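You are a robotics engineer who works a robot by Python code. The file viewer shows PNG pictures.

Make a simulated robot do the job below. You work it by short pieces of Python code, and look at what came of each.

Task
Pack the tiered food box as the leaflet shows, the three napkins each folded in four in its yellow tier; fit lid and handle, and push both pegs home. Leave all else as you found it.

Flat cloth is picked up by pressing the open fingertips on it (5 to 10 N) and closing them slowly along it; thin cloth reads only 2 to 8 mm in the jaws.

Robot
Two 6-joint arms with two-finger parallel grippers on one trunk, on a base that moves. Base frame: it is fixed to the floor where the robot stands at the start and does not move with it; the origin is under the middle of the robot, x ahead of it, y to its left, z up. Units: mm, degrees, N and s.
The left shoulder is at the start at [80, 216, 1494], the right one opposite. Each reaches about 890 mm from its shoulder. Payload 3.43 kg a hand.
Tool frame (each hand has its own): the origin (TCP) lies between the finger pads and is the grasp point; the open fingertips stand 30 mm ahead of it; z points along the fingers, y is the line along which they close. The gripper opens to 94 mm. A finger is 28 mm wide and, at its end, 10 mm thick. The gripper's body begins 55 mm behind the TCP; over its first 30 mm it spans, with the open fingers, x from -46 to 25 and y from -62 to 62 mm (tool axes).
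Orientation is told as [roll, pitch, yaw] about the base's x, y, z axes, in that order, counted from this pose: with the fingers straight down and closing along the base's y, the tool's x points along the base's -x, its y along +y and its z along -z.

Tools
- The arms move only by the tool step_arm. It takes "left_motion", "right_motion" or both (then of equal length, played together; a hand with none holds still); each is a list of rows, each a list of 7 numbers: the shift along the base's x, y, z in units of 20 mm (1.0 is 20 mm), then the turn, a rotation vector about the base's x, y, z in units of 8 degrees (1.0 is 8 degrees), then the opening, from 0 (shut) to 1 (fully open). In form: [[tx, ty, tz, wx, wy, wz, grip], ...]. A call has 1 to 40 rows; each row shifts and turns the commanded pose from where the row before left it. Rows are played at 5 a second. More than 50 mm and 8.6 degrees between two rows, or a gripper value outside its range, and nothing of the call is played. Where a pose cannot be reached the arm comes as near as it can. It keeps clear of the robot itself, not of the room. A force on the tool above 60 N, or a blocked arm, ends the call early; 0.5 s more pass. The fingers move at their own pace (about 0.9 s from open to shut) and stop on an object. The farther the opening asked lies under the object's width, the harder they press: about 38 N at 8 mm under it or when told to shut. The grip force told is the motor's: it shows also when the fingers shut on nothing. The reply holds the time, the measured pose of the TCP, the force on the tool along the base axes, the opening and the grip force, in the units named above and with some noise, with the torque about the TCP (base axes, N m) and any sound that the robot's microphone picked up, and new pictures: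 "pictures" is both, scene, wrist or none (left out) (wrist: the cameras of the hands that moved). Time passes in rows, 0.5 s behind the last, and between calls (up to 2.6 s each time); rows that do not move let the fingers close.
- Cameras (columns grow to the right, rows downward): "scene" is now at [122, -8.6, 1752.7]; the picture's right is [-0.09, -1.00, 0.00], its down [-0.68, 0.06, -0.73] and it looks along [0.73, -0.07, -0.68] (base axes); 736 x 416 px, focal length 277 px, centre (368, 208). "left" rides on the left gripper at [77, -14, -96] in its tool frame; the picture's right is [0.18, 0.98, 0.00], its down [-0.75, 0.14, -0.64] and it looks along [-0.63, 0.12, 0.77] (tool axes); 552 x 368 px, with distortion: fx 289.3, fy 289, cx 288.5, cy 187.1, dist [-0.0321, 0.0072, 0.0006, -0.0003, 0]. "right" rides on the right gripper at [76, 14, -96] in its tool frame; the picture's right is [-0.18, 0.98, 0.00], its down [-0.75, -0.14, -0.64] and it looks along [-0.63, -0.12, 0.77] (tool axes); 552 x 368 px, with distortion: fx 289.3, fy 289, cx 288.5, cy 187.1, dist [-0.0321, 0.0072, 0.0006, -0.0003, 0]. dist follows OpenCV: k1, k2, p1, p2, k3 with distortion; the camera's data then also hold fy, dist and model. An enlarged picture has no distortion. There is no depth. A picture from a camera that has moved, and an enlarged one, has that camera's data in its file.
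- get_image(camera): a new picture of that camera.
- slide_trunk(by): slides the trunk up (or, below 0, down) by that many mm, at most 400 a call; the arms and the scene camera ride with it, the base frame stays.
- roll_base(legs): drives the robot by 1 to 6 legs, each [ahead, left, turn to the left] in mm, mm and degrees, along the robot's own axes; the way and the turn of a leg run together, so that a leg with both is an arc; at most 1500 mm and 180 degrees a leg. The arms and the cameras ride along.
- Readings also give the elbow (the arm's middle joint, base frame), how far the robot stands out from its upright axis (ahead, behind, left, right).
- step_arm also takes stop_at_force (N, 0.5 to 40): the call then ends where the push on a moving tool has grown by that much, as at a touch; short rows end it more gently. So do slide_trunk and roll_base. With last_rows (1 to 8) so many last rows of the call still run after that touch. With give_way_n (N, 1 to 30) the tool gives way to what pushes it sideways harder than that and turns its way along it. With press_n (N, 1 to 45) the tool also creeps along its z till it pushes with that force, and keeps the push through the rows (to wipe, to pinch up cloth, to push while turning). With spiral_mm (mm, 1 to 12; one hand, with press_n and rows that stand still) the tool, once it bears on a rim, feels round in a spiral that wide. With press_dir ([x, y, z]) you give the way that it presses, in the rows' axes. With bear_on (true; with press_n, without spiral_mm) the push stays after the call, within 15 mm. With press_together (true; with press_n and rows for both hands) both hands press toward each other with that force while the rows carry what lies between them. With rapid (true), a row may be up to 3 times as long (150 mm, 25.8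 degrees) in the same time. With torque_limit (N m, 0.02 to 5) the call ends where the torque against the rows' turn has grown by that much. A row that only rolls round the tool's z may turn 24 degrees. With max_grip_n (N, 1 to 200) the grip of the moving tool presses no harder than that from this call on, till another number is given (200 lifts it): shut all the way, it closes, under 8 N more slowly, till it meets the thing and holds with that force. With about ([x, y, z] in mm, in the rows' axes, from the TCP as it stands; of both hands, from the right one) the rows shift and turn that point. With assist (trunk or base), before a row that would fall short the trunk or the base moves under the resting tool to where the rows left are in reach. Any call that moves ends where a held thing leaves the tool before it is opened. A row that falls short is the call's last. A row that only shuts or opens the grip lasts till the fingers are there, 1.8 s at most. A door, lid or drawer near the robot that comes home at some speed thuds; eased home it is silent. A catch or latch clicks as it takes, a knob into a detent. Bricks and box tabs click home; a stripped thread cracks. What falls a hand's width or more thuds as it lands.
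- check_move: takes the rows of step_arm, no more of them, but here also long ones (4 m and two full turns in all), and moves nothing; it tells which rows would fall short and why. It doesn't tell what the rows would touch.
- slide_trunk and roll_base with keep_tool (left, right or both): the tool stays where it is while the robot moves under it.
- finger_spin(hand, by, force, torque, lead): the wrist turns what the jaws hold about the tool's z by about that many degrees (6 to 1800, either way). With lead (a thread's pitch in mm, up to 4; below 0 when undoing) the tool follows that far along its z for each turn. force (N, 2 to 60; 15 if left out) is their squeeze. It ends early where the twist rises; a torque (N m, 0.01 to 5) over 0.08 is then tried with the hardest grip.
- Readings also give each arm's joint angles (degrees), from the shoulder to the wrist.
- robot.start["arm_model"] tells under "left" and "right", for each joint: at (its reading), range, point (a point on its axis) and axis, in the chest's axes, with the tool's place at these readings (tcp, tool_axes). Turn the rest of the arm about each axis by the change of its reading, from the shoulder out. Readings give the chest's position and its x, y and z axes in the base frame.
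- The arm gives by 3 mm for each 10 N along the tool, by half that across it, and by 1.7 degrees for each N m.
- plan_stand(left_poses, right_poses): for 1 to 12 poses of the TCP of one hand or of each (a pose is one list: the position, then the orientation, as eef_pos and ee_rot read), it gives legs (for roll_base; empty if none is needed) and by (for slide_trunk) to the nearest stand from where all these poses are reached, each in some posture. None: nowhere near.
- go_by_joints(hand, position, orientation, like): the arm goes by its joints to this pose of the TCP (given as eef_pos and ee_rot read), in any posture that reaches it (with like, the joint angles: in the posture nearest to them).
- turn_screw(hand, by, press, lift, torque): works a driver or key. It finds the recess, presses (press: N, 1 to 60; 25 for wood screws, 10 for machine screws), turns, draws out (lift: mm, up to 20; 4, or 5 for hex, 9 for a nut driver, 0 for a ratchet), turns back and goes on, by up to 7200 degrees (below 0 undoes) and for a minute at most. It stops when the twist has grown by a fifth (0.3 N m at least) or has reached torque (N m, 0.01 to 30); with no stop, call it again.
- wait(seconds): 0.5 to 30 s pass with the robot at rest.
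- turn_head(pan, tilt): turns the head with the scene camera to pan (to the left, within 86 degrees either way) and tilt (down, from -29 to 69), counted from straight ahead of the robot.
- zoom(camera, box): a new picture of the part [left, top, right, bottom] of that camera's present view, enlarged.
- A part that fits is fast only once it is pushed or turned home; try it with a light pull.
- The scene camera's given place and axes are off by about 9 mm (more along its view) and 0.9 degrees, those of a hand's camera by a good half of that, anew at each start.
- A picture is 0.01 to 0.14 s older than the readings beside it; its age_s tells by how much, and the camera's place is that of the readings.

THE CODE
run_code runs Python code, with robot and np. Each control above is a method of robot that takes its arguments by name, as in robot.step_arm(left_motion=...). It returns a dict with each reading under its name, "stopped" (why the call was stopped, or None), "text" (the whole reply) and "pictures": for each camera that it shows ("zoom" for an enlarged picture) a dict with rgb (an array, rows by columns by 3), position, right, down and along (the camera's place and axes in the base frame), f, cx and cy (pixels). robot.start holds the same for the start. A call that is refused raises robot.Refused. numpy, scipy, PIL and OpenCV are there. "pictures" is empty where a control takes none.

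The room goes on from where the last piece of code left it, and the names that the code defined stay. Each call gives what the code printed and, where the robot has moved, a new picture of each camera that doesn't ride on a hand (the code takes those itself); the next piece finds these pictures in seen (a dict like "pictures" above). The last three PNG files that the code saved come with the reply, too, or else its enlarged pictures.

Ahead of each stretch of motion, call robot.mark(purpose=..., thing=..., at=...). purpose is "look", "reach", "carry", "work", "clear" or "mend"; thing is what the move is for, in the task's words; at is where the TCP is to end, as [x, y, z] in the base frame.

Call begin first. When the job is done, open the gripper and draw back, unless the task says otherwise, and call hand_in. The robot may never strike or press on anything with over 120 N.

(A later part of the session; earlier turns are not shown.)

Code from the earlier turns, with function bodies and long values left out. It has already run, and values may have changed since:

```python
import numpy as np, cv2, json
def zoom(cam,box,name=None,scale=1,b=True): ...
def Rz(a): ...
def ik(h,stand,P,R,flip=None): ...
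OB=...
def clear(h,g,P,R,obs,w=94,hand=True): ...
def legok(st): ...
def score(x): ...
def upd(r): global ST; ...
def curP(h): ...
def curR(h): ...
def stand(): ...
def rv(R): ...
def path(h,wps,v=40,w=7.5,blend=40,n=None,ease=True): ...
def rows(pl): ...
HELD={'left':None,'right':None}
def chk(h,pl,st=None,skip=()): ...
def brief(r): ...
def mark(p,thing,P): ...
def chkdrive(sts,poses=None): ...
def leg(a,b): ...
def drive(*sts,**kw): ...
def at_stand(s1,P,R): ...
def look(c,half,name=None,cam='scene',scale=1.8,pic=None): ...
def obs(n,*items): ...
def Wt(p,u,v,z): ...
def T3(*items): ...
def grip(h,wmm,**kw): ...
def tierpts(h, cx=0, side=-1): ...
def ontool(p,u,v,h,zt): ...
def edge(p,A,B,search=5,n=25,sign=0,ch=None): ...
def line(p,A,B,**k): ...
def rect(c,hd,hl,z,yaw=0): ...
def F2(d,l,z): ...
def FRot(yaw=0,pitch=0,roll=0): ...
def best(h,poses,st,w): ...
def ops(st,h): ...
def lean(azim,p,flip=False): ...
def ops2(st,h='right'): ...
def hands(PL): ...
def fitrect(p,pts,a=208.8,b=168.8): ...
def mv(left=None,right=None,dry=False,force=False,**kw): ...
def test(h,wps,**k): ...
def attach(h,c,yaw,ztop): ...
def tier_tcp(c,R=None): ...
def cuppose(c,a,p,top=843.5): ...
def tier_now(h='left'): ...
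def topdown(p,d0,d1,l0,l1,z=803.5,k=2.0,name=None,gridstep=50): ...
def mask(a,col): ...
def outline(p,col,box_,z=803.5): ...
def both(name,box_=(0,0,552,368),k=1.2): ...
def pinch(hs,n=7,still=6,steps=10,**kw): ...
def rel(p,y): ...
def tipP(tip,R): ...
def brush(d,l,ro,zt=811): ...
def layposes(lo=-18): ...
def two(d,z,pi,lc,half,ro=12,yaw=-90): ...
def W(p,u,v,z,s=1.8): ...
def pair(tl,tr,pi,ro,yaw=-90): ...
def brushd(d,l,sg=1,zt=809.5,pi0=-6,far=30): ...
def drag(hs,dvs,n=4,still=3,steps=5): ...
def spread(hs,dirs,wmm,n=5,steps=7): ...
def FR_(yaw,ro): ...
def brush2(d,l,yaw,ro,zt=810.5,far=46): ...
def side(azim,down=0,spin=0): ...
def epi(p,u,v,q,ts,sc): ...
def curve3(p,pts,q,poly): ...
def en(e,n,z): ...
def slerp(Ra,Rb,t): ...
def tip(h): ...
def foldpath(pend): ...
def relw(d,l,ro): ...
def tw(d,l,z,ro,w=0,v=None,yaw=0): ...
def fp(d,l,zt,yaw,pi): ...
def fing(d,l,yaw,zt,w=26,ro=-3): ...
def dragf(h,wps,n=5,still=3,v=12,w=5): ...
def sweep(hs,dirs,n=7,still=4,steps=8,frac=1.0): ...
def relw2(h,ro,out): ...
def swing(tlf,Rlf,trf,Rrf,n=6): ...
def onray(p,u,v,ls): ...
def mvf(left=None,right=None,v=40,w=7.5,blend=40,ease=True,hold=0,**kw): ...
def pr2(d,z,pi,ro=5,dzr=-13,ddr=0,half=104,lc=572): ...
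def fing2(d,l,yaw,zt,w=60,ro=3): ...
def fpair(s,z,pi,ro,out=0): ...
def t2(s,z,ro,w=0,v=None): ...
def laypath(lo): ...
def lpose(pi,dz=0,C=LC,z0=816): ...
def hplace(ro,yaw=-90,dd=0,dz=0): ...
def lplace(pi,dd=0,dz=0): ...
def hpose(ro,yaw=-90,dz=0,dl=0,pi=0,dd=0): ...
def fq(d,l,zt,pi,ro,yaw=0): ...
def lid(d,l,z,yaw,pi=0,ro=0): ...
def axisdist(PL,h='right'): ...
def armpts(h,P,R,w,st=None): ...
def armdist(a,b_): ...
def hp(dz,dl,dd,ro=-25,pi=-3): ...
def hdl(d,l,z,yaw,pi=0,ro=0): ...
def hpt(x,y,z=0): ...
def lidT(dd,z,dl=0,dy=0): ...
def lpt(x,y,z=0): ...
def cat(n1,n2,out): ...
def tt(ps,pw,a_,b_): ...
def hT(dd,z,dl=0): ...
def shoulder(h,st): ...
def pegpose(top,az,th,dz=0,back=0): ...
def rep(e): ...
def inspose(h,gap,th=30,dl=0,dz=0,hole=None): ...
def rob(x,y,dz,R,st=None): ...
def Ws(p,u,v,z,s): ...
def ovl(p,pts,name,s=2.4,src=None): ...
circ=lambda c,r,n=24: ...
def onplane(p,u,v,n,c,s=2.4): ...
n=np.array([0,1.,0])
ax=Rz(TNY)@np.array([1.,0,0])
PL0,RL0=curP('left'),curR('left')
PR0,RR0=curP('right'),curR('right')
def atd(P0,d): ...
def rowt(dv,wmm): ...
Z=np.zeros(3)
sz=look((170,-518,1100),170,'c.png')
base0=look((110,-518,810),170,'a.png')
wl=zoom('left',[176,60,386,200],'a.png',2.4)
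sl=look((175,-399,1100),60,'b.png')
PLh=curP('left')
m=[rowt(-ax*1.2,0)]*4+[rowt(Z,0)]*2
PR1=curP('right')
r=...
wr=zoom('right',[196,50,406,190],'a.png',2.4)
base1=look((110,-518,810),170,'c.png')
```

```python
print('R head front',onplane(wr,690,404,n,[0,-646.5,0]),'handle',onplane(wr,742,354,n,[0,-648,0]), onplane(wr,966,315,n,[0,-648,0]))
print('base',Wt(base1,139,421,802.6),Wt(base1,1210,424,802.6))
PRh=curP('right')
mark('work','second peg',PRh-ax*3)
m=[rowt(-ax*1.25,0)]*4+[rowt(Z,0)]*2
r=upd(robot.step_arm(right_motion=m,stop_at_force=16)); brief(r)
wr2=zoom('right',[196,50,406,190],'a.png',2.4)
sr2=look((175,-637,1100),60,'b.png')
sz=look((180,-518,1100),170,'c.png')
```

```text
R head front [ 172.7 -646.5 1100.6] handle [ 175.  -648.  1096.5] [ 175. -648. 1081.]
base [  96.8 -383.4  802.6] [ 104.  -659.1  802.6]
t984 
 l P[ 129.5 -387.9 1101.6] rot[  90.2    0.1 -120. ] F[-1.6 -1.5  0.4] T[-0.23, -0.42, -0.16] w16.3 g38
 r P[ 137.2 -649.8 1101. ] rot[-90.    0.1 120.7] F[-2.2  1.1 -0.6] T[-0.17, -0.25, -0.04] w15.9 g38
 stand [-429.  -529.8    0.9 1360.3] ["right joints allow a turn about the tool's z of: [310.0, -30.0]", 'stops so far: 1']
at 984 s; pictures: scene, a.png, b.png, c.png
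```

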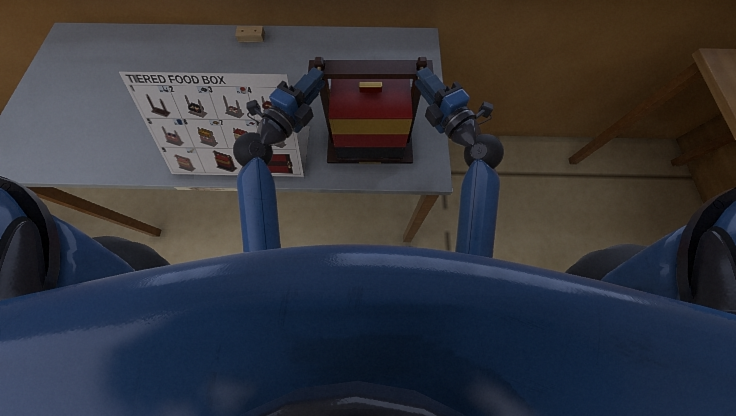

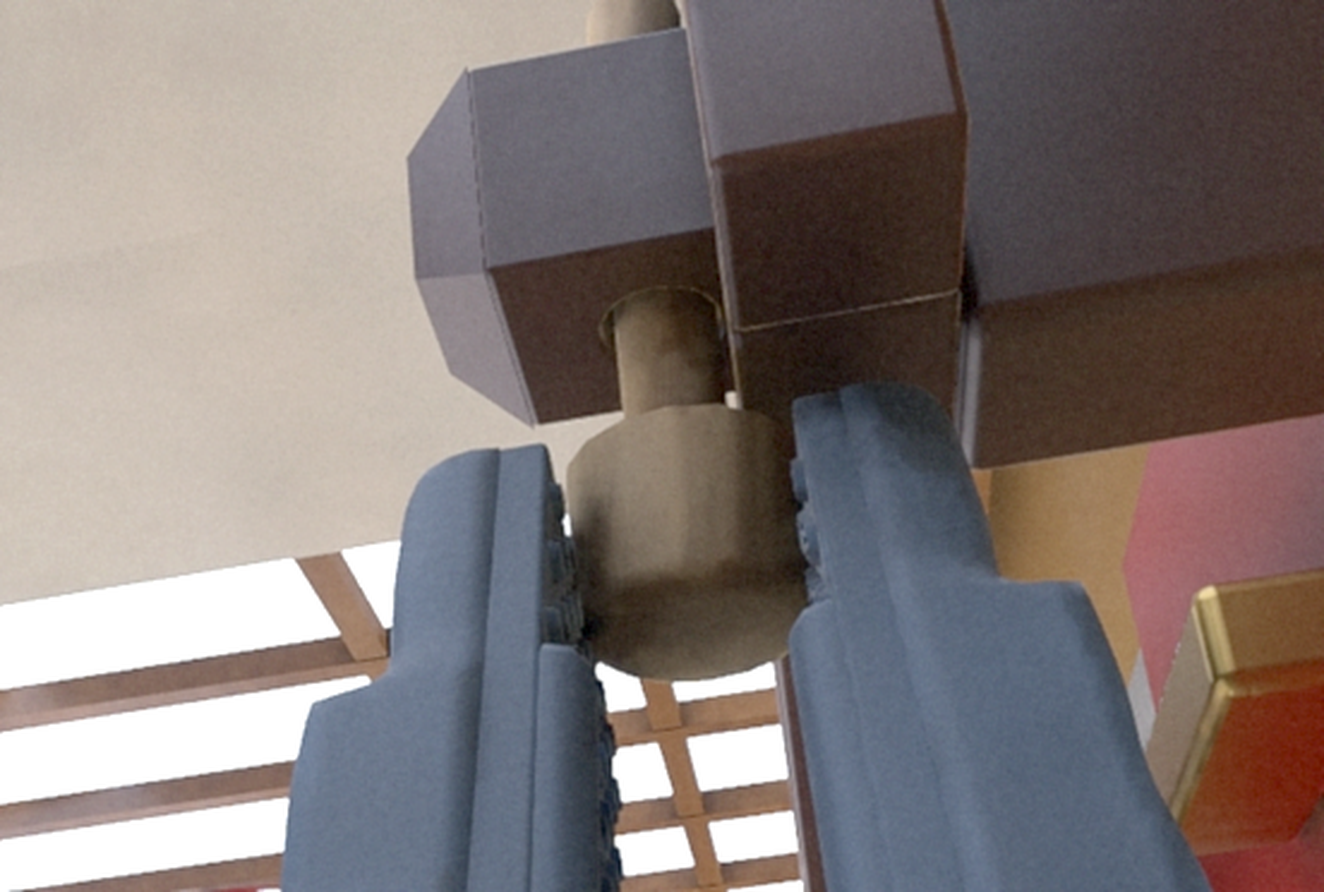

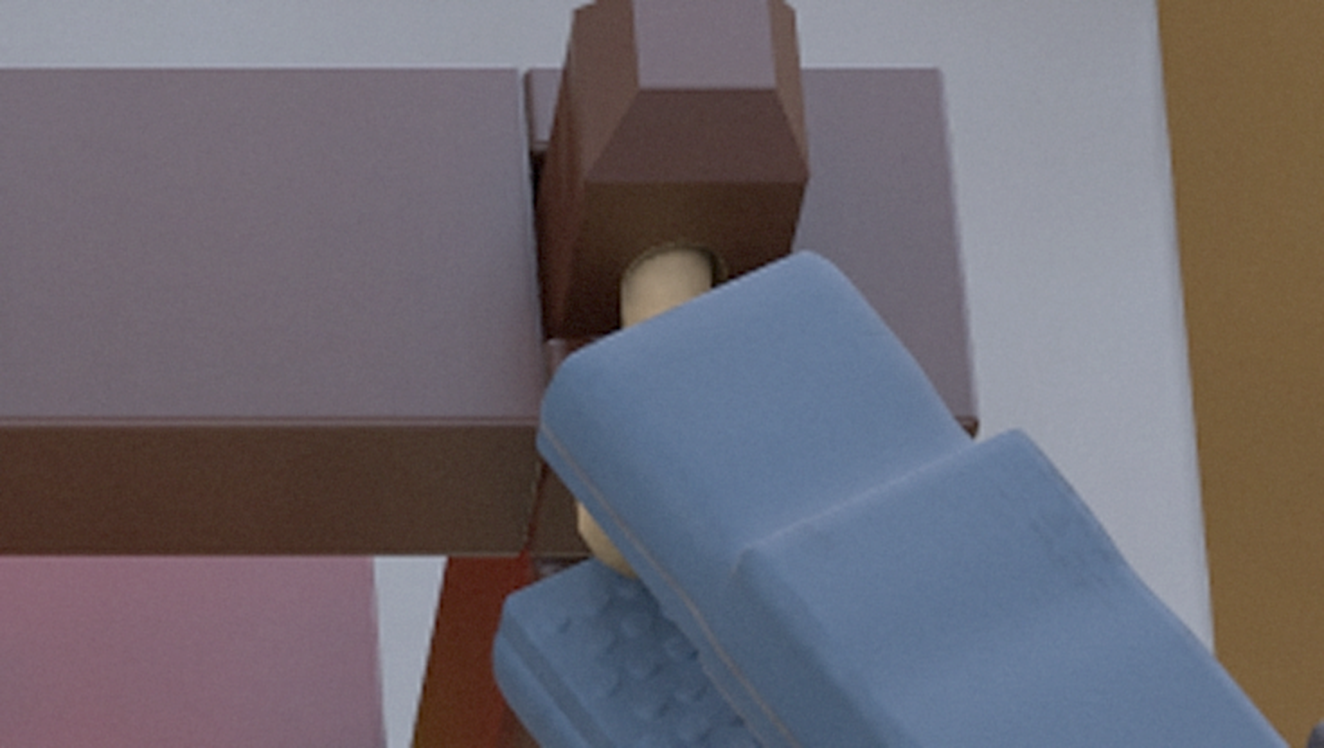

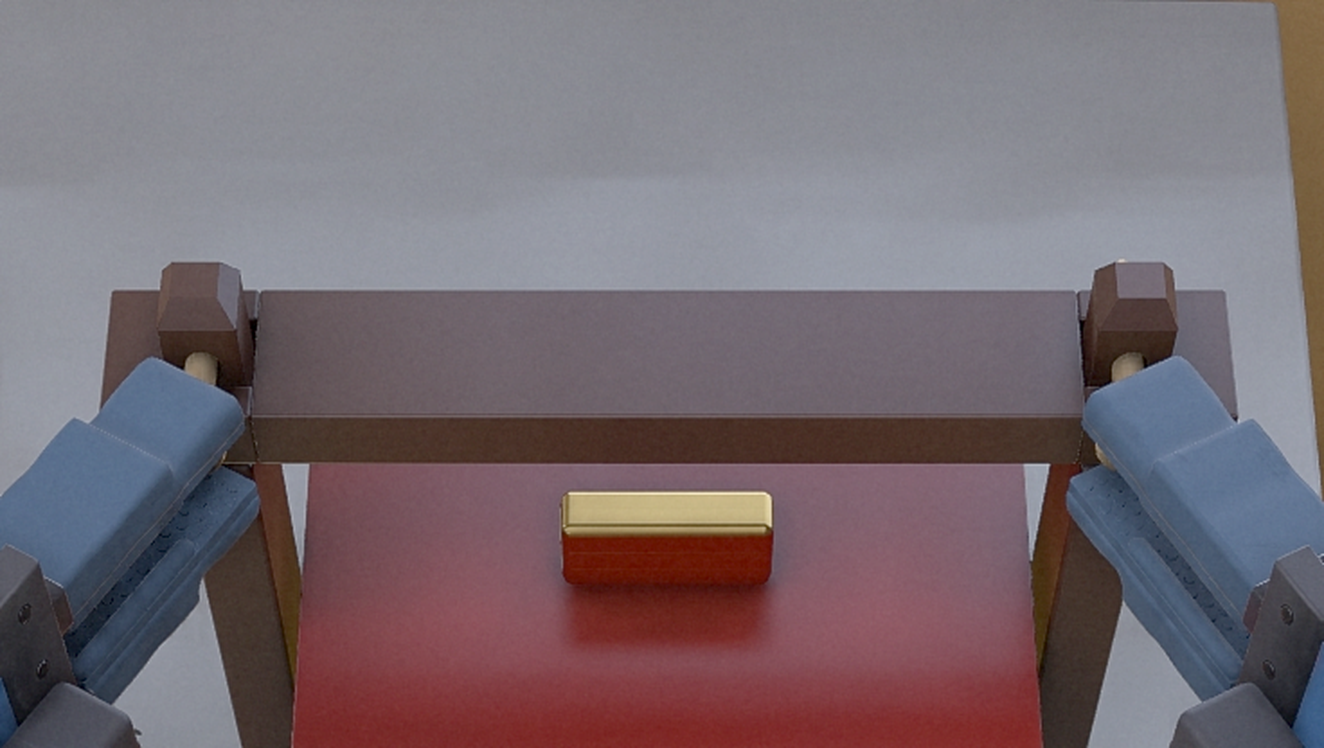

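```python
print('tenon tops',Wt(sz,196,279,1120),Wt(sz,1141,281,1120),'handle front',Wt(sz,254,415,1096.3),Wt(sz,1082,415,1096.3))
TNY=1.5; ax=Rz(TNY)@np.array([1.,0,0]); sd=Rz(TNY)@np.array([0,1.,0])
mark('work','pegs',curP('left')-ax*4-sd*4)
def regr(sg): 
    dv=(-ax*4.2-sd*sg*4)/2
    return [rowt(Z,23),rowt(dv,23),rowt(dv,23),rowt(Z,23),rowt(Z,0)]
r=upd(robot.step_arm(left_motion=regr(1),right_motion=regr(-1))); brief(r)
wl=zoom('left',[176,50,386,190],'a.png',2.4)
wr=zoom('right',[196,40,406,180],'b.png',2.4)
sz=look((180,-518,1100),170,'c.png')
```

```text
tenon tops [ 186.8 -400.7 1120. ] [ 192.8 -637.4 1120. ] handle front [ 167.5 -413.4 1096.3] [ 173.6 -625.9 1096.3]
t986 
 l P[ 125.  -391.5 1101.6] rot[  90.2    0.1 -119.6] F[-1.2 -1.7 -0.9] T[-0.2, -0.63, 0.09] w15.9 g38
 r P[ 132.4 -645.8 1101. ] rot[-90.    0.2 120.7] F[-1.8  0.1 -1.6] T[-0.01, -0.27, 0.07] w15.9 g38
 stand [-429.1 -529.6    0.9 1360.3] ["left joints allow a turn about the tool's z of: [30.0, -310.0]", "right joints allow a turn about the tool's z of: [310.0, -30.0]", 'stops so far: 1']
at 986 s; pictures: scene, a.png, b.png, c.png
```

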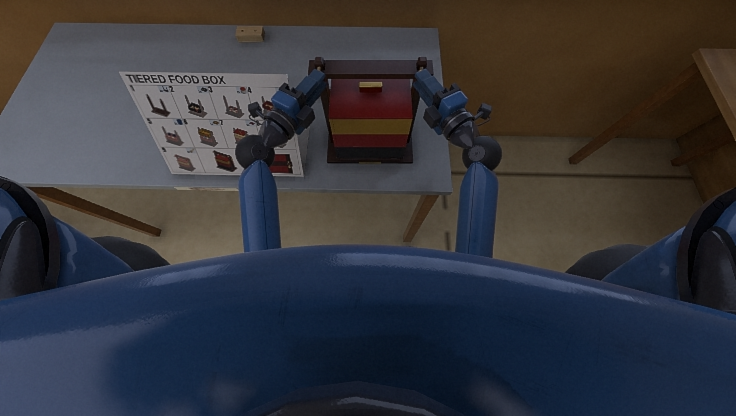

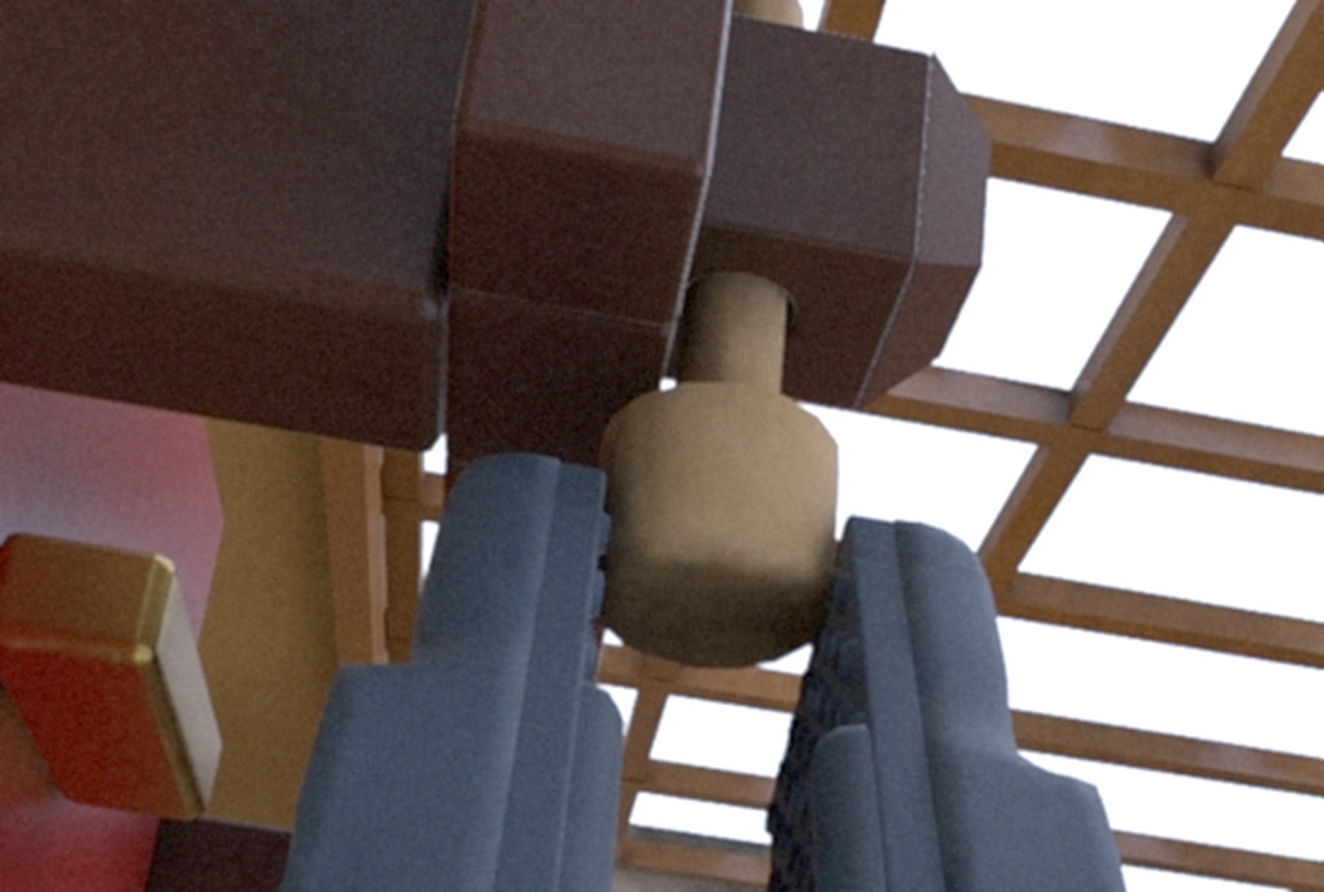

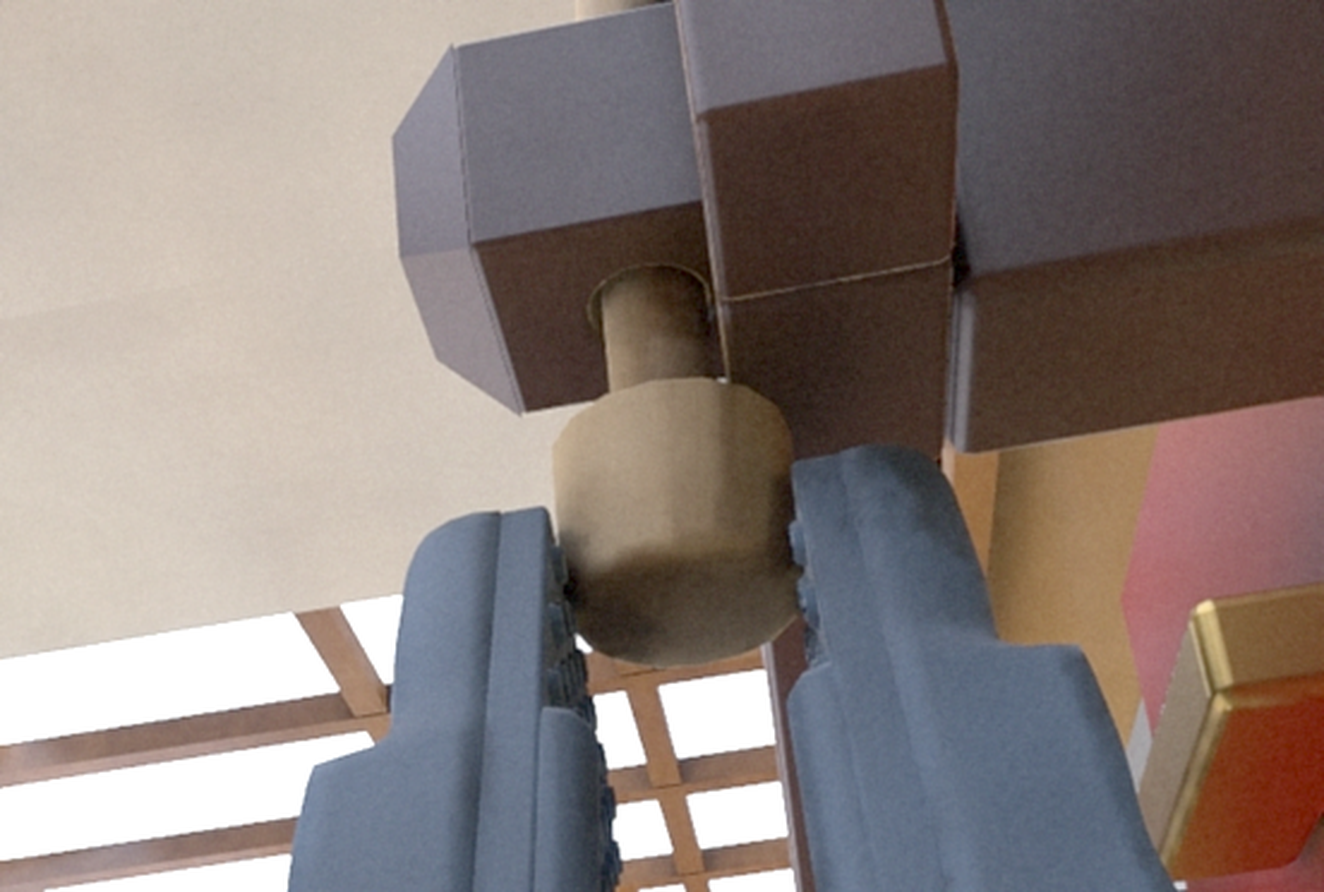

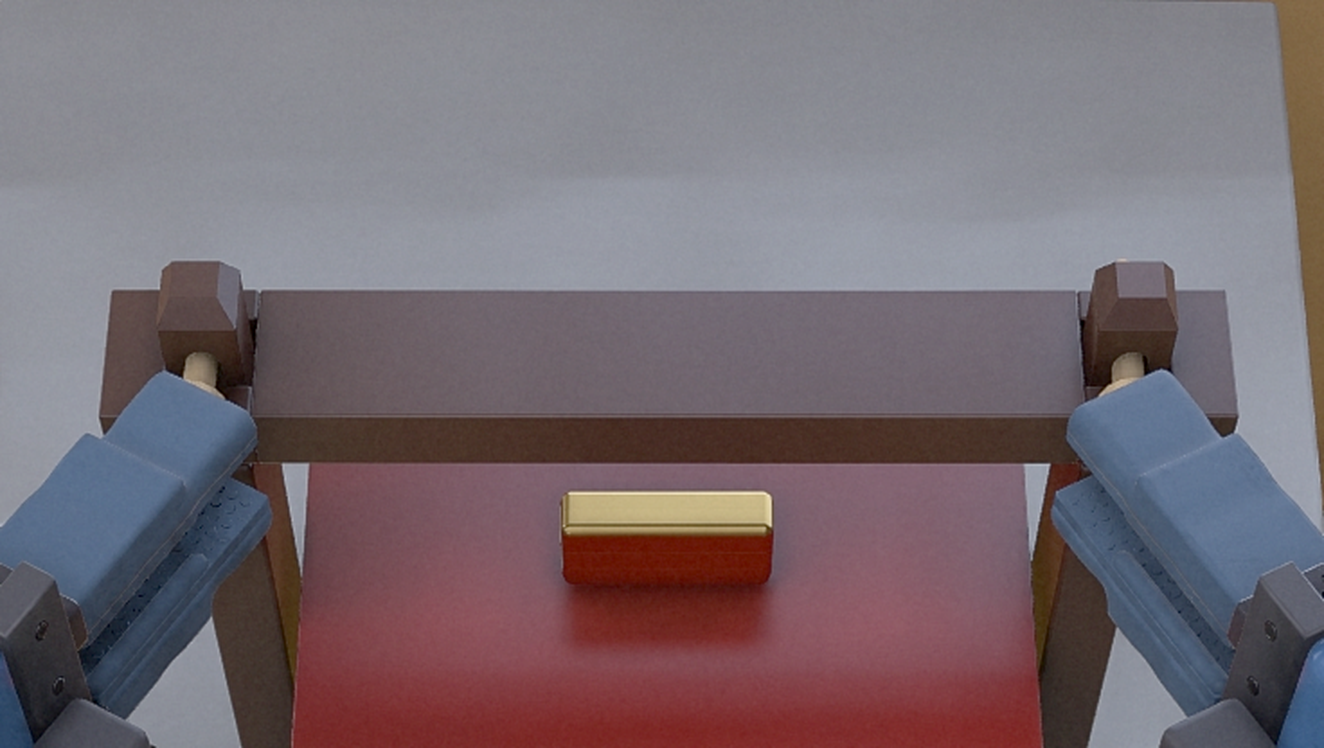

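```python
print('L head front',onplane(wl,724,381,n,[0,-389.5,0]),'handle',onplane(wl,668,325,n,[0,-389,0]))
print('R head front',onplane(wr,676,378,n,[0,-646.5,0]),'handle',onplane(wr,724,301,n,[0,-648,0]))
PL1=curP('left'); mark('work','peg',PL1+ax*5)
m=[rowt(ax*1.0,0)]*9+[rowt(Z,0)]*2
r=upd(robot.step_arm(left_motion=m,stop_at_force=8)); brief(r)
print([l for l in r['text'].split('\n') if not any(k in l for k in('left_','right_','chest','trunk','head pan'))])
wl=zoom('left',[176,50,386,190],'a.png',2.4)
sl=look((180,-399,1100),60,'b.png')
```

```text
L head front [ 163.9 -389.5 1100.1] handle [ 167.4 -389.  1095.6]
R head front [ 170.7 -646.5 1100.3] handle [ 175.1 -648.  1096.2]
t988 
 l P[ 132.4 -391.3 1101.8] rot[  90.2    0.1 -119.5] F[-5.   0.2 -0.8] T[-0.3, -0.59, 0.15] w15.9 g38
 r P[ 131.8 -645.5 1101.3] rot[-90.    0.2 120.7] F[-1.8  0.5 -1.9] T[-0.01, -0.21, 0.03] w15.9 g38
 stand [-430.1 -529.3    0.9 1360.3] ["left joints allow a turn about the tool's z of: [30.0, -310.0]", 'stops so far: 1']
['time_s: 988.2', "left joints allow a turn about the tool's z of: [30.0, -310.0]", 'robot x, y, heading: [183.1, -862.7, 13.1]', 'stands out: [600.0, 370.0, 340.0, 370.0]', 'stops so far: 1']
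at 988 s; pictures: scene, a.png, b.png
```

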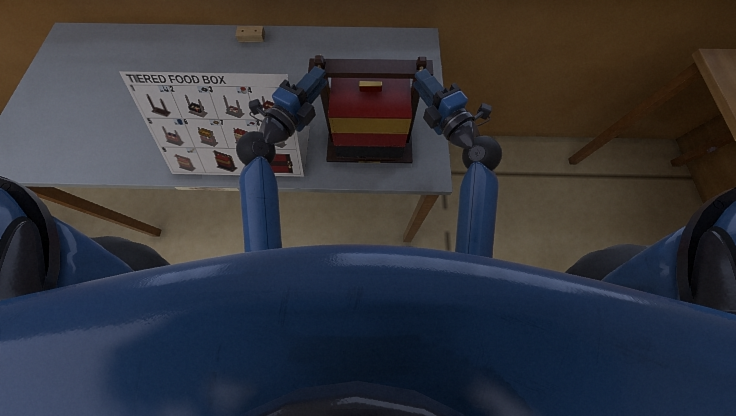

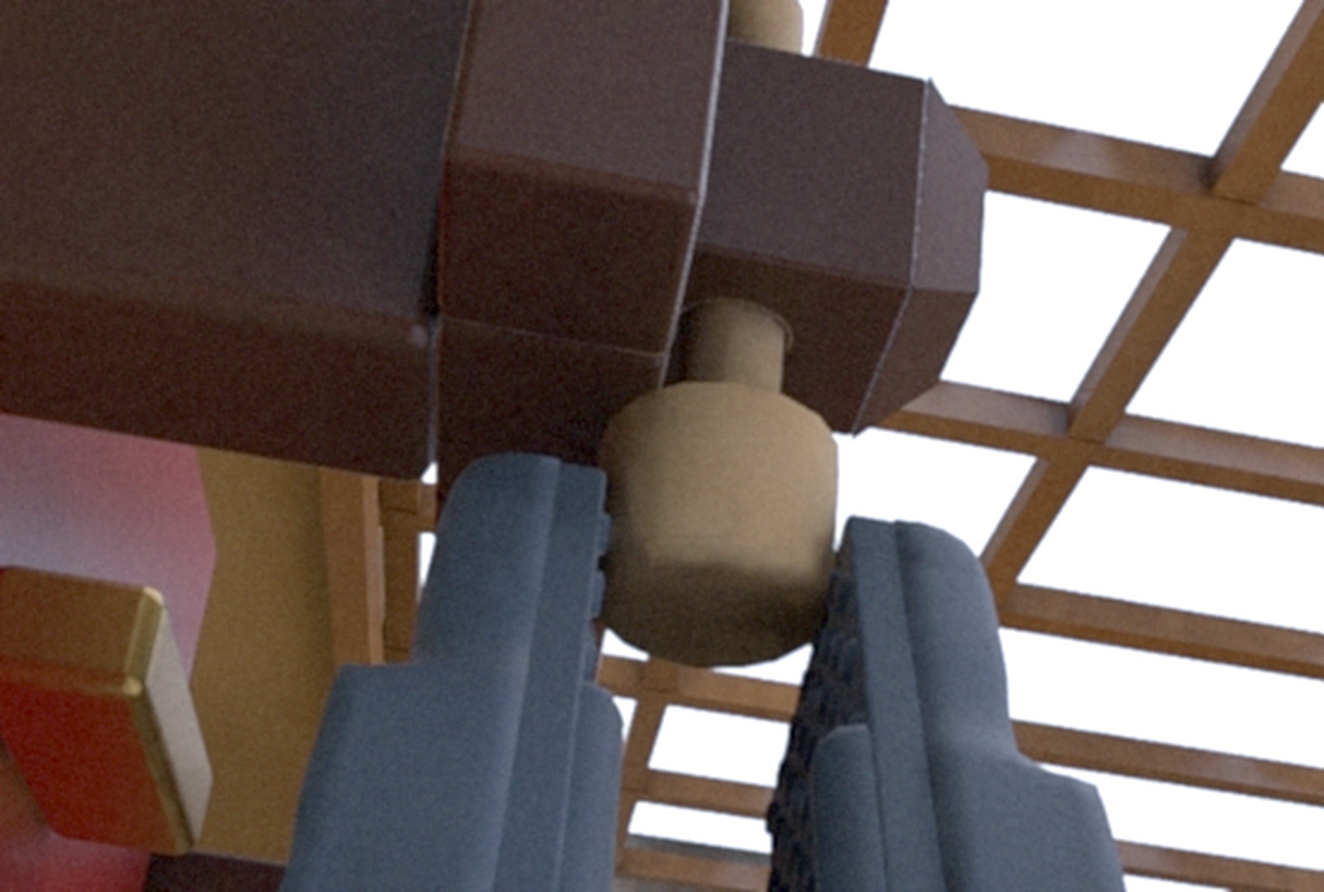

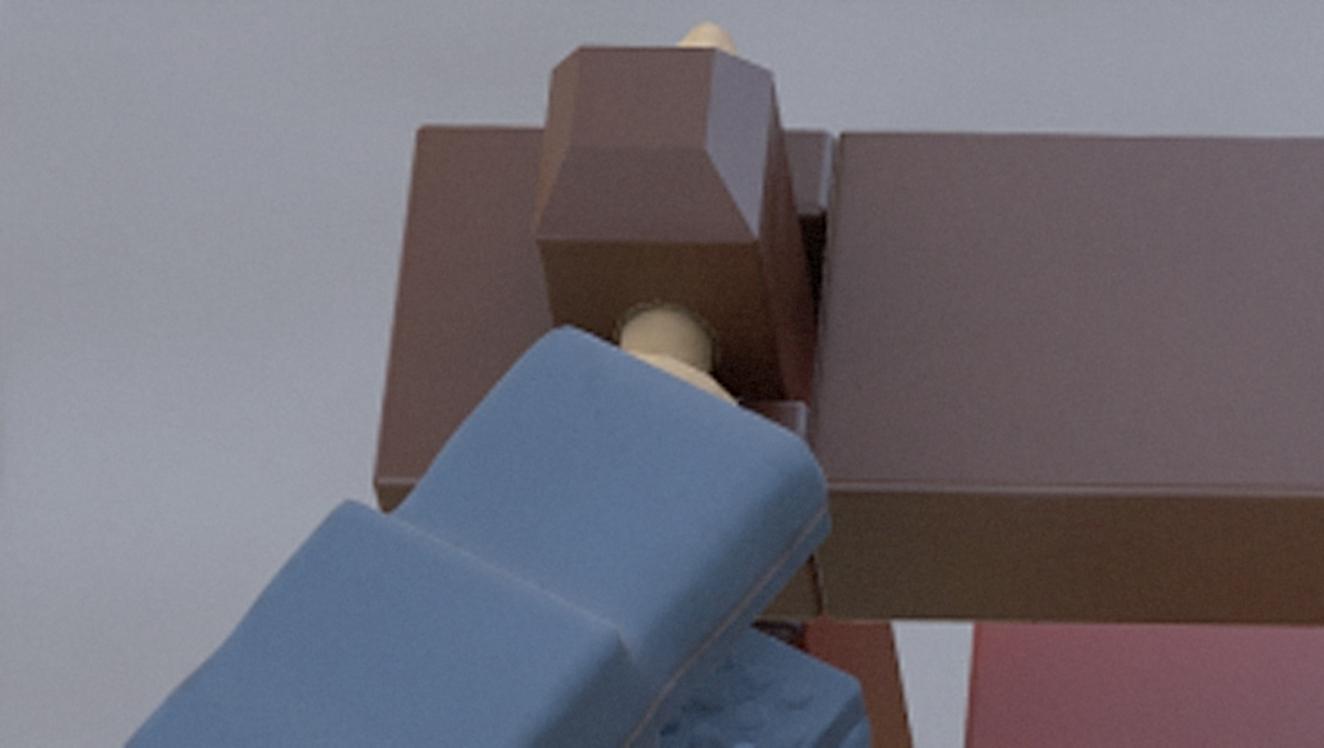

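```python
base2=look((110,-518,810),170,'a.png')
sz=look((180,-518,1100),170,'b.png')
print('L head front',onplane(wl,724,381,n,[0,-389.5,0]),'handle',onplane(wl,664,354,n,[0,-389,0]))
print('tenon top',Wt(sl,640,98,1120),'tip',Wt(sl,708,25,1102.5),'handle rear',Wt(sl,841,132,1096.3))
```

```text
L head front [ 171.6 -389.5 1100.5] handle [ 172.6 -389.  1096. ]
tenon top [ 190.5 -399.3 1120. ] tip [ 219.6 -399.9 1102.5] handle rear [ 213.9 -411.8 1096.3]
at 988 s; pictures: a.png, b.png
```

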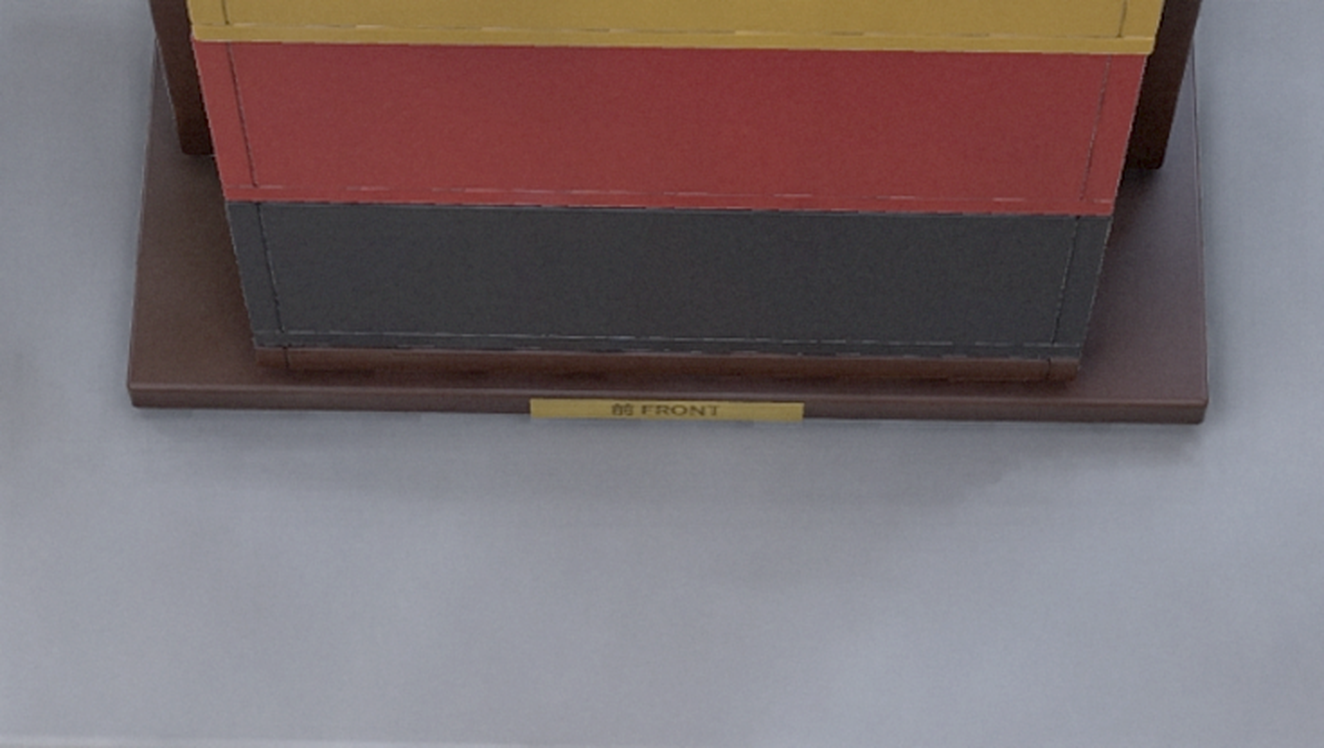

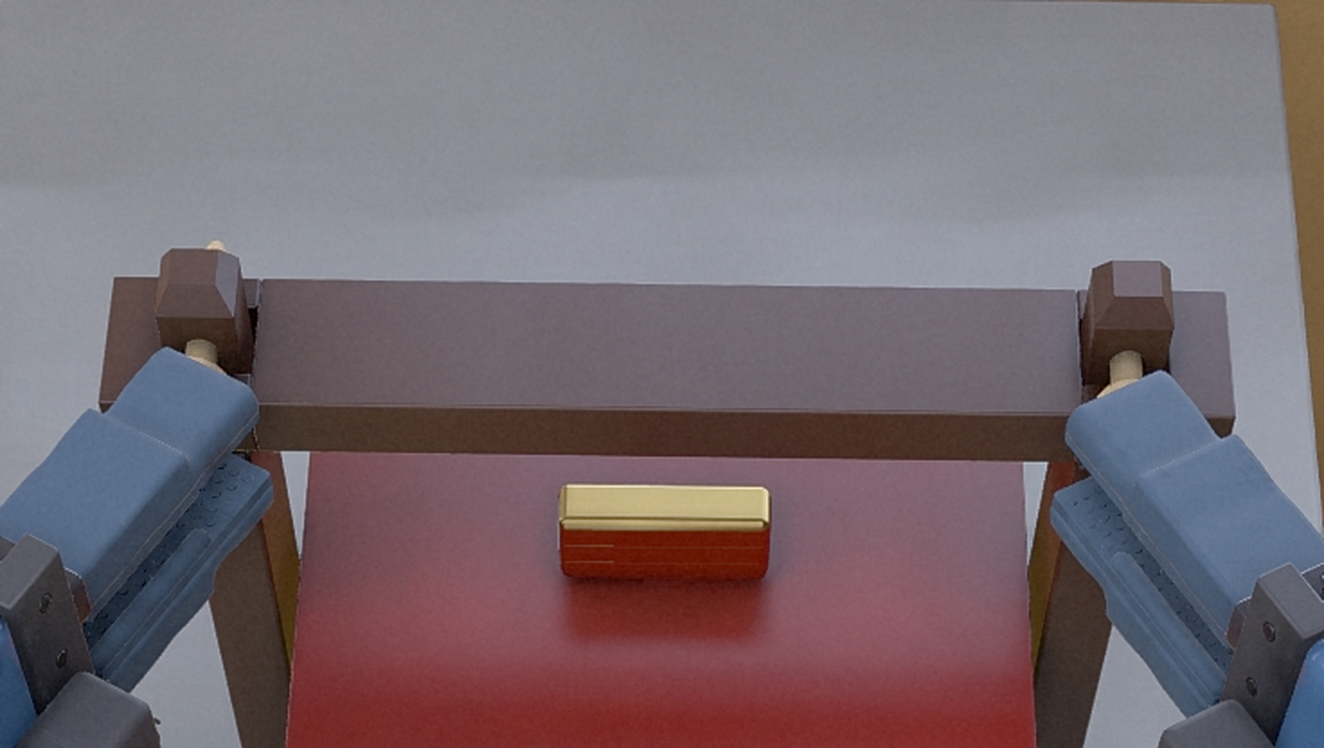

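```python
TNY=0.45; ax=Rz(TNY)@np.array([1.,0,0]); sd=Rz(TNY)@np.array([0,1.,0])
print('handle front',Wt(sz,258,403,1096.3),Wt(sz,1050,414,1096.3),'knob',Wt(sz,561,520,1040),Wt(sz,770,523,1040))
for k in('postL','postR','tenL','tenR','black','handle'):
    c,hf,Rb=OB[k]; OB[k]=(c+[5.3,0,0],hf,Rb)
OB['black']=(np.array([193.6,-517.9,911.5]),np.array([84.5,104.5,109.5]),OB['black'][2])
OB['knob']=(np.array([193.6,-517.9,1031]),np.array([10,28,10]),OB['black'][2])
OB['pegL']=(np.array([164.5,-399.3,1101.8]),np.array([7,9,9]),OB['black'][2])
HELD['left']=None
PL1=curP('left'); PB=np.array([160,-578,1088.6])
wpL=[(PL1+[-1.5,0,0],RL0,32,1),(PL1+[-20,0,0],RL0,32,10),(np.array([118,-572,1088.6]),RL0,32,30),(PB,RL0,32,12)]
mv(left=wpL,dry=True,blend=10,skip=('handle',))
pts=path('left',wpL,blend=10)
for pt in pts:
    g=max([x for x in ik('left',stand(),pt[0],pt[1]) if x[0][5]<0],key=lambda x:x[1])[2]
    print(pt[0],round(pt[2]*94) if len(pt)>2 else '',[ (k,round(clear('left',g,pt[0],pt[1],{k:OB[k]},32)[0])) for k in('black','knob','pegL','handle','tenR','leaf')])
```

```text
handle front [ 171.4 -414.  1096.3] [ 173.7 -617.8 1096.3] knob [ 190.  -489.5 1040. ] [ 190.7 -548.2 1040. ]
left rows 14 clear (17, 'black', 12) margin 23 D 462 qend [-27.0, 5.0, 0.0, 108.0, 9.0, -22.0, -98.0]
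every row is in reach
[ 132.4 -391.3 1101.8] 0 [('black', 48), ('knob', 107), ('pegL', 33), ('handle', 34), ('tenR', 231), ('leaf', 80)]
[ 131.9 -391.3 1101.8] 9 [('black', 48), ('knob', 108), ('pegL', 33), ('handle', 34), ('tenR', 231), ('leaf', 80)]
[ 131.  -391.3 1101.8] 27 [('black', 48), ('knob', 108), ('pegL', 34), ('handle', 35), ('tenR', 232), ('leaf', 80)]
[ 122.8 -391.3 1101.8] 32 [('black', 48), ('knob', 113), ('pegL', 39), ('handle', 43), ('tenR', 234), ('leaf', 85)]
[ 112.8 -396.9 1101.4] 32 [('black', 47), ('knob', 115), ('pegL', 46), ('handle', 53), ('tenR', 232), ('leaf', 95)]
[ 113.5 -426.  1099.3] 32 [('black', 44), ('knob', 96), ('pegL', 44), ('handle', 53), ('tenR', 204), ('leaf', 97)]
[ 114.4 -455.2 1097.1] 32 [('black', 40), ('knob', 81), ('pegL', 54), ('handle', 52), ('tenR', 177), ('leaf', 97)]
[ 115.3 -484.4 1095. ] 32 [('black', 37), ('knob', 67), ('pegL', 72), ('handle', 52), ('tenR', 151), ('leaf', 103)]
[ 116.2 -513.5 1092.9] 32 [('black', 35), ('knob', 63), ('pegL', 68), ('handle', 52), ('tenR', 126), ('leaf', 116)]
[ 117.1 -542.7 1090.7] 32 [('black', 34), ('knob', 62), ('pegL', 68), ('handle', 53), ('tenR', 103), ('leaf', 133)]
[ 120.9 -570.4 1088.7] 32 [('black', 29), ('knob', 59), ('pegL', 74), ('handle', 50), ('tenR', 82), ('leaf', 150)]
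[ 133.9 -574.3 1088.6] 32 [('black', 20), ('knob', 48), ('pegL', 64), ('handle', 40), ('tenR', 69), ('leaf', 146)]
[ 145.5 -575.9 1088.6] 32 [('black', 17), ('knob', 38), ('pegL', 56), ('handle', 32), ('tenR', 59), ('leaf', 142)]
[ 154.8 -577.3 1088.6] 32 [('black', 17), ('knob', 32), ('pegL', 50), ('handle', 28), ('tenR', 51), ('leaf', 139)]
[ 160.  -578.  1088.6] 32 [('black', 17), ('knob', 29), ('pegL', 47), ('handle', 27), ('tenR', 48), ('leaf', 138)]
at 988 s; pictures: scene
```

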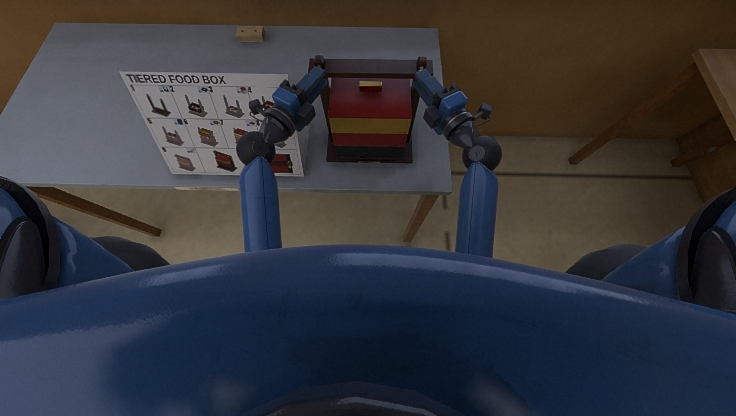

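```python
mark('clear','peg',PL1+[-20,0,0])
r=grip('left',32)
mark('reach','handle (to steady the box)',PB)
PL2=curP('left')
r=mv(left=[(np.array([113,PL2[1],PL2[2]]),RL0,32,10),(np.array([120,-572,1088.6]),RL0,32,30),(np.array([134,-575,1088.6]),RL0,32,10)],blend=10,skip=('handle',))
sz=look((180,-518,1100),170,'a.png')
wl=zoom('left',[76,0,476,267],'b.png',2.4)
```

```text
t989 
 l P[ 133.8 -391.3 1101.5] rot[  90.1    0.1 -119.6] F[-1.6 -1.9 -0.3] T[-0.26, -0.51, 0.26] w31.8 g0
 r P[ 132.7 -645.8 1101. ] rot[-90.1   0.2 120.7] F[-1.6  0.5 -1.6] T[-0.11, -0.29, 0.04] w15.9 g38
 stand [-428.8 -529.5    0.9 1360.3] ["left joints allow a turn about the tool's z of: [30.0, -310.0]", 'stops so far: 1']
left rows 11 clear (20, 'black', 11) margin 23 D 442 qend [-29.0, 1.0, 0.0, 112.0, 5.0, -23.0, -94.0]
t992 
 l P[ 135.1 -575.6 1088.8] rot[  90.1    0.1 -119.6] F[-2.6 -0.8 -1.1] T[-0.42, -0.37, -0.06] w31.8 g0
 r P[ 132.5 -645.9 1100.9] rot[-90.1   0.2 120.7] F[-1.7  0.5 -1.4] T[-0.12, -0.28, 0.02] w15.9 g38
 stand [-428.9 -529.5    0.9 1360.3] ["left joints allow a turn about the tool's z of: [80.0, -270.0]", 'stops so far: 1']
at 992 s; pictures: scene, a.png, b.png
```

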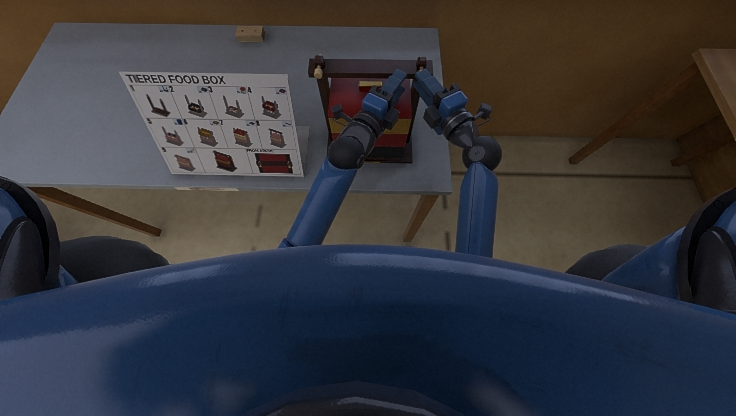

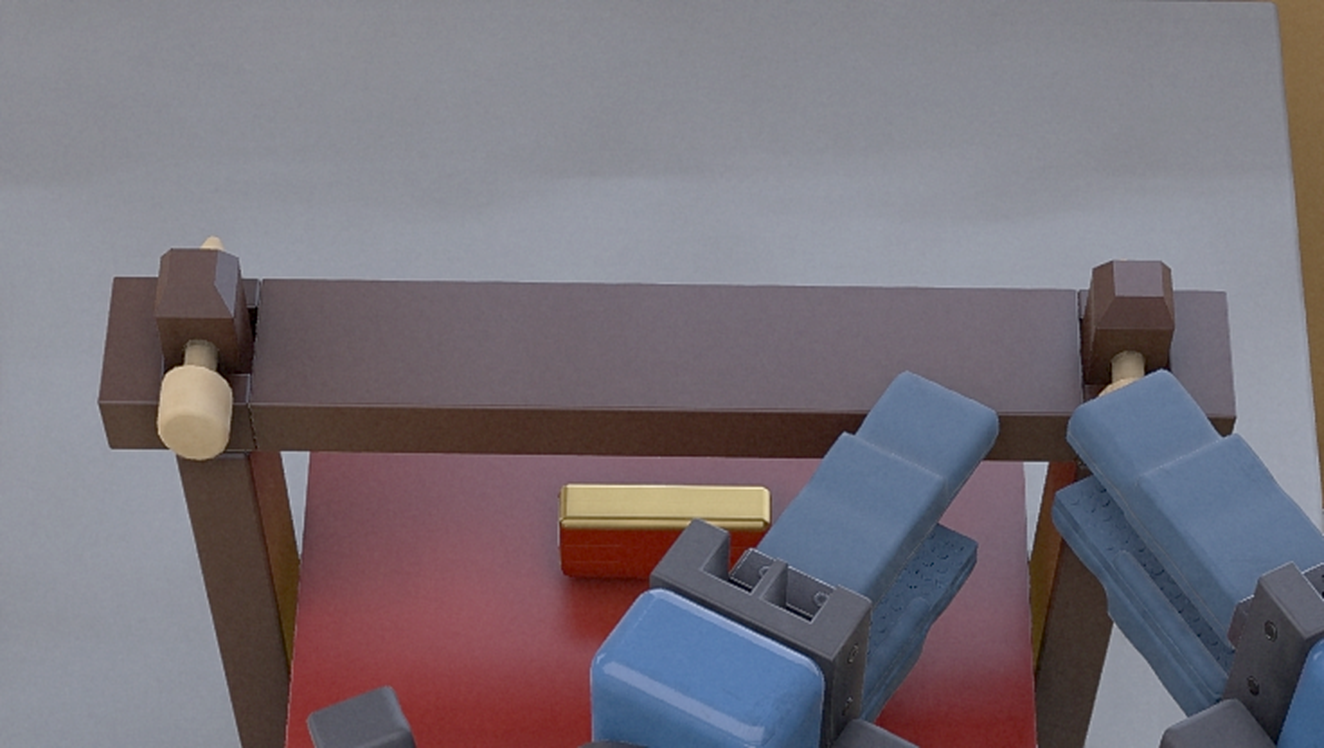

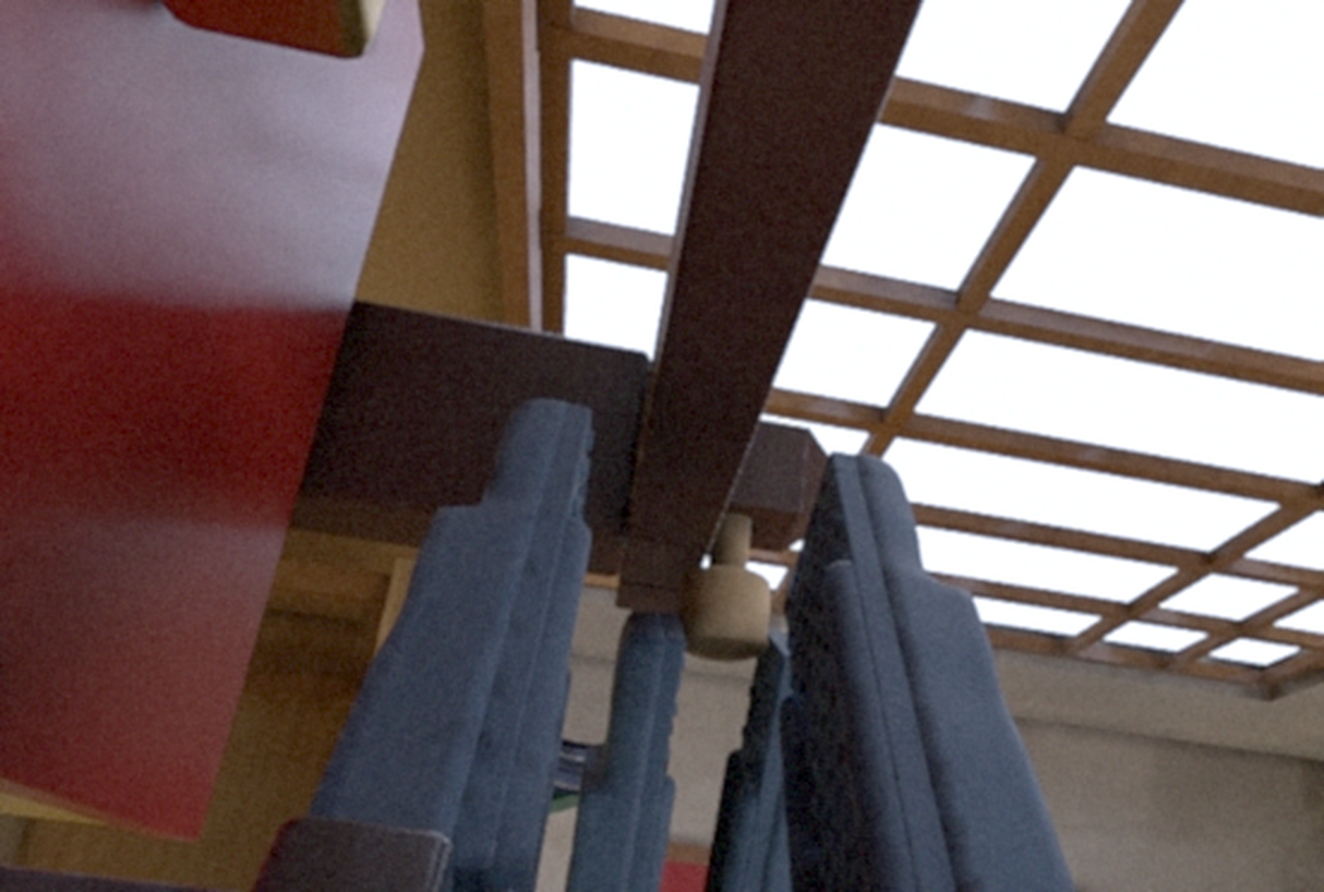

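```python
r=mv(left=[(np.array([162,-578,1088.5]),RL0,32,5)],stop_at_force=7,skip=('handle',))
if not r['stopped']:
    r=grip('left',0)
sz=look((180,-518,1100),170,'a.png')
wr=zoom('right',[196,40,406,180],'b.png',2.4)
```

```text
left rows 7 clear (17, 'black', 5) margin 35 D 463 qend [-27.0, 5.0, 0.0, 108.0, 9.0, -22.0, -98.0]
t994 
 l P[ 161.8 -577.8 1088.3] rot[  90.2    0.1 -119.6] F[-2.1 -0.7 -1.1] T[-0.58, -0.4, 0.09] w31.8 g0
 r P[ 132.5 -645.8 1100.9] rot[-90.1   0.2 120.7] F[-2.1  0.4 -1.4] T[-0.13, -0.28, 0.04] w15.9 g38
 stand [-429.  -529.6    0.9 1360.3] ["left joints allow a turn about the tool's z of: [70.0, -270.0]", 'stops so far: 1']
t995 
 l P[ 161.8 -577.8 1088.2] rot[  90.2    0.1 -119.5] F[-1.8 -0.9 -0.5] T[-0.58, -0.46, 0.14] w15.5 g38
 r P[ 132.4 -645.7 1100.9] rot[-90.    0.2 120.7] F[-1.9  0.5 -1.5] T[-0.14, -0.28, 0.04] w15.9 g38
 stand [-429.1 -529.6    0.9 1360.3] ["left joints allow a turn about the tool's z of: [70.0, -270.0]", 'stops so far: 1']
at 995 s; pictures: scene, a.png, b.png
```

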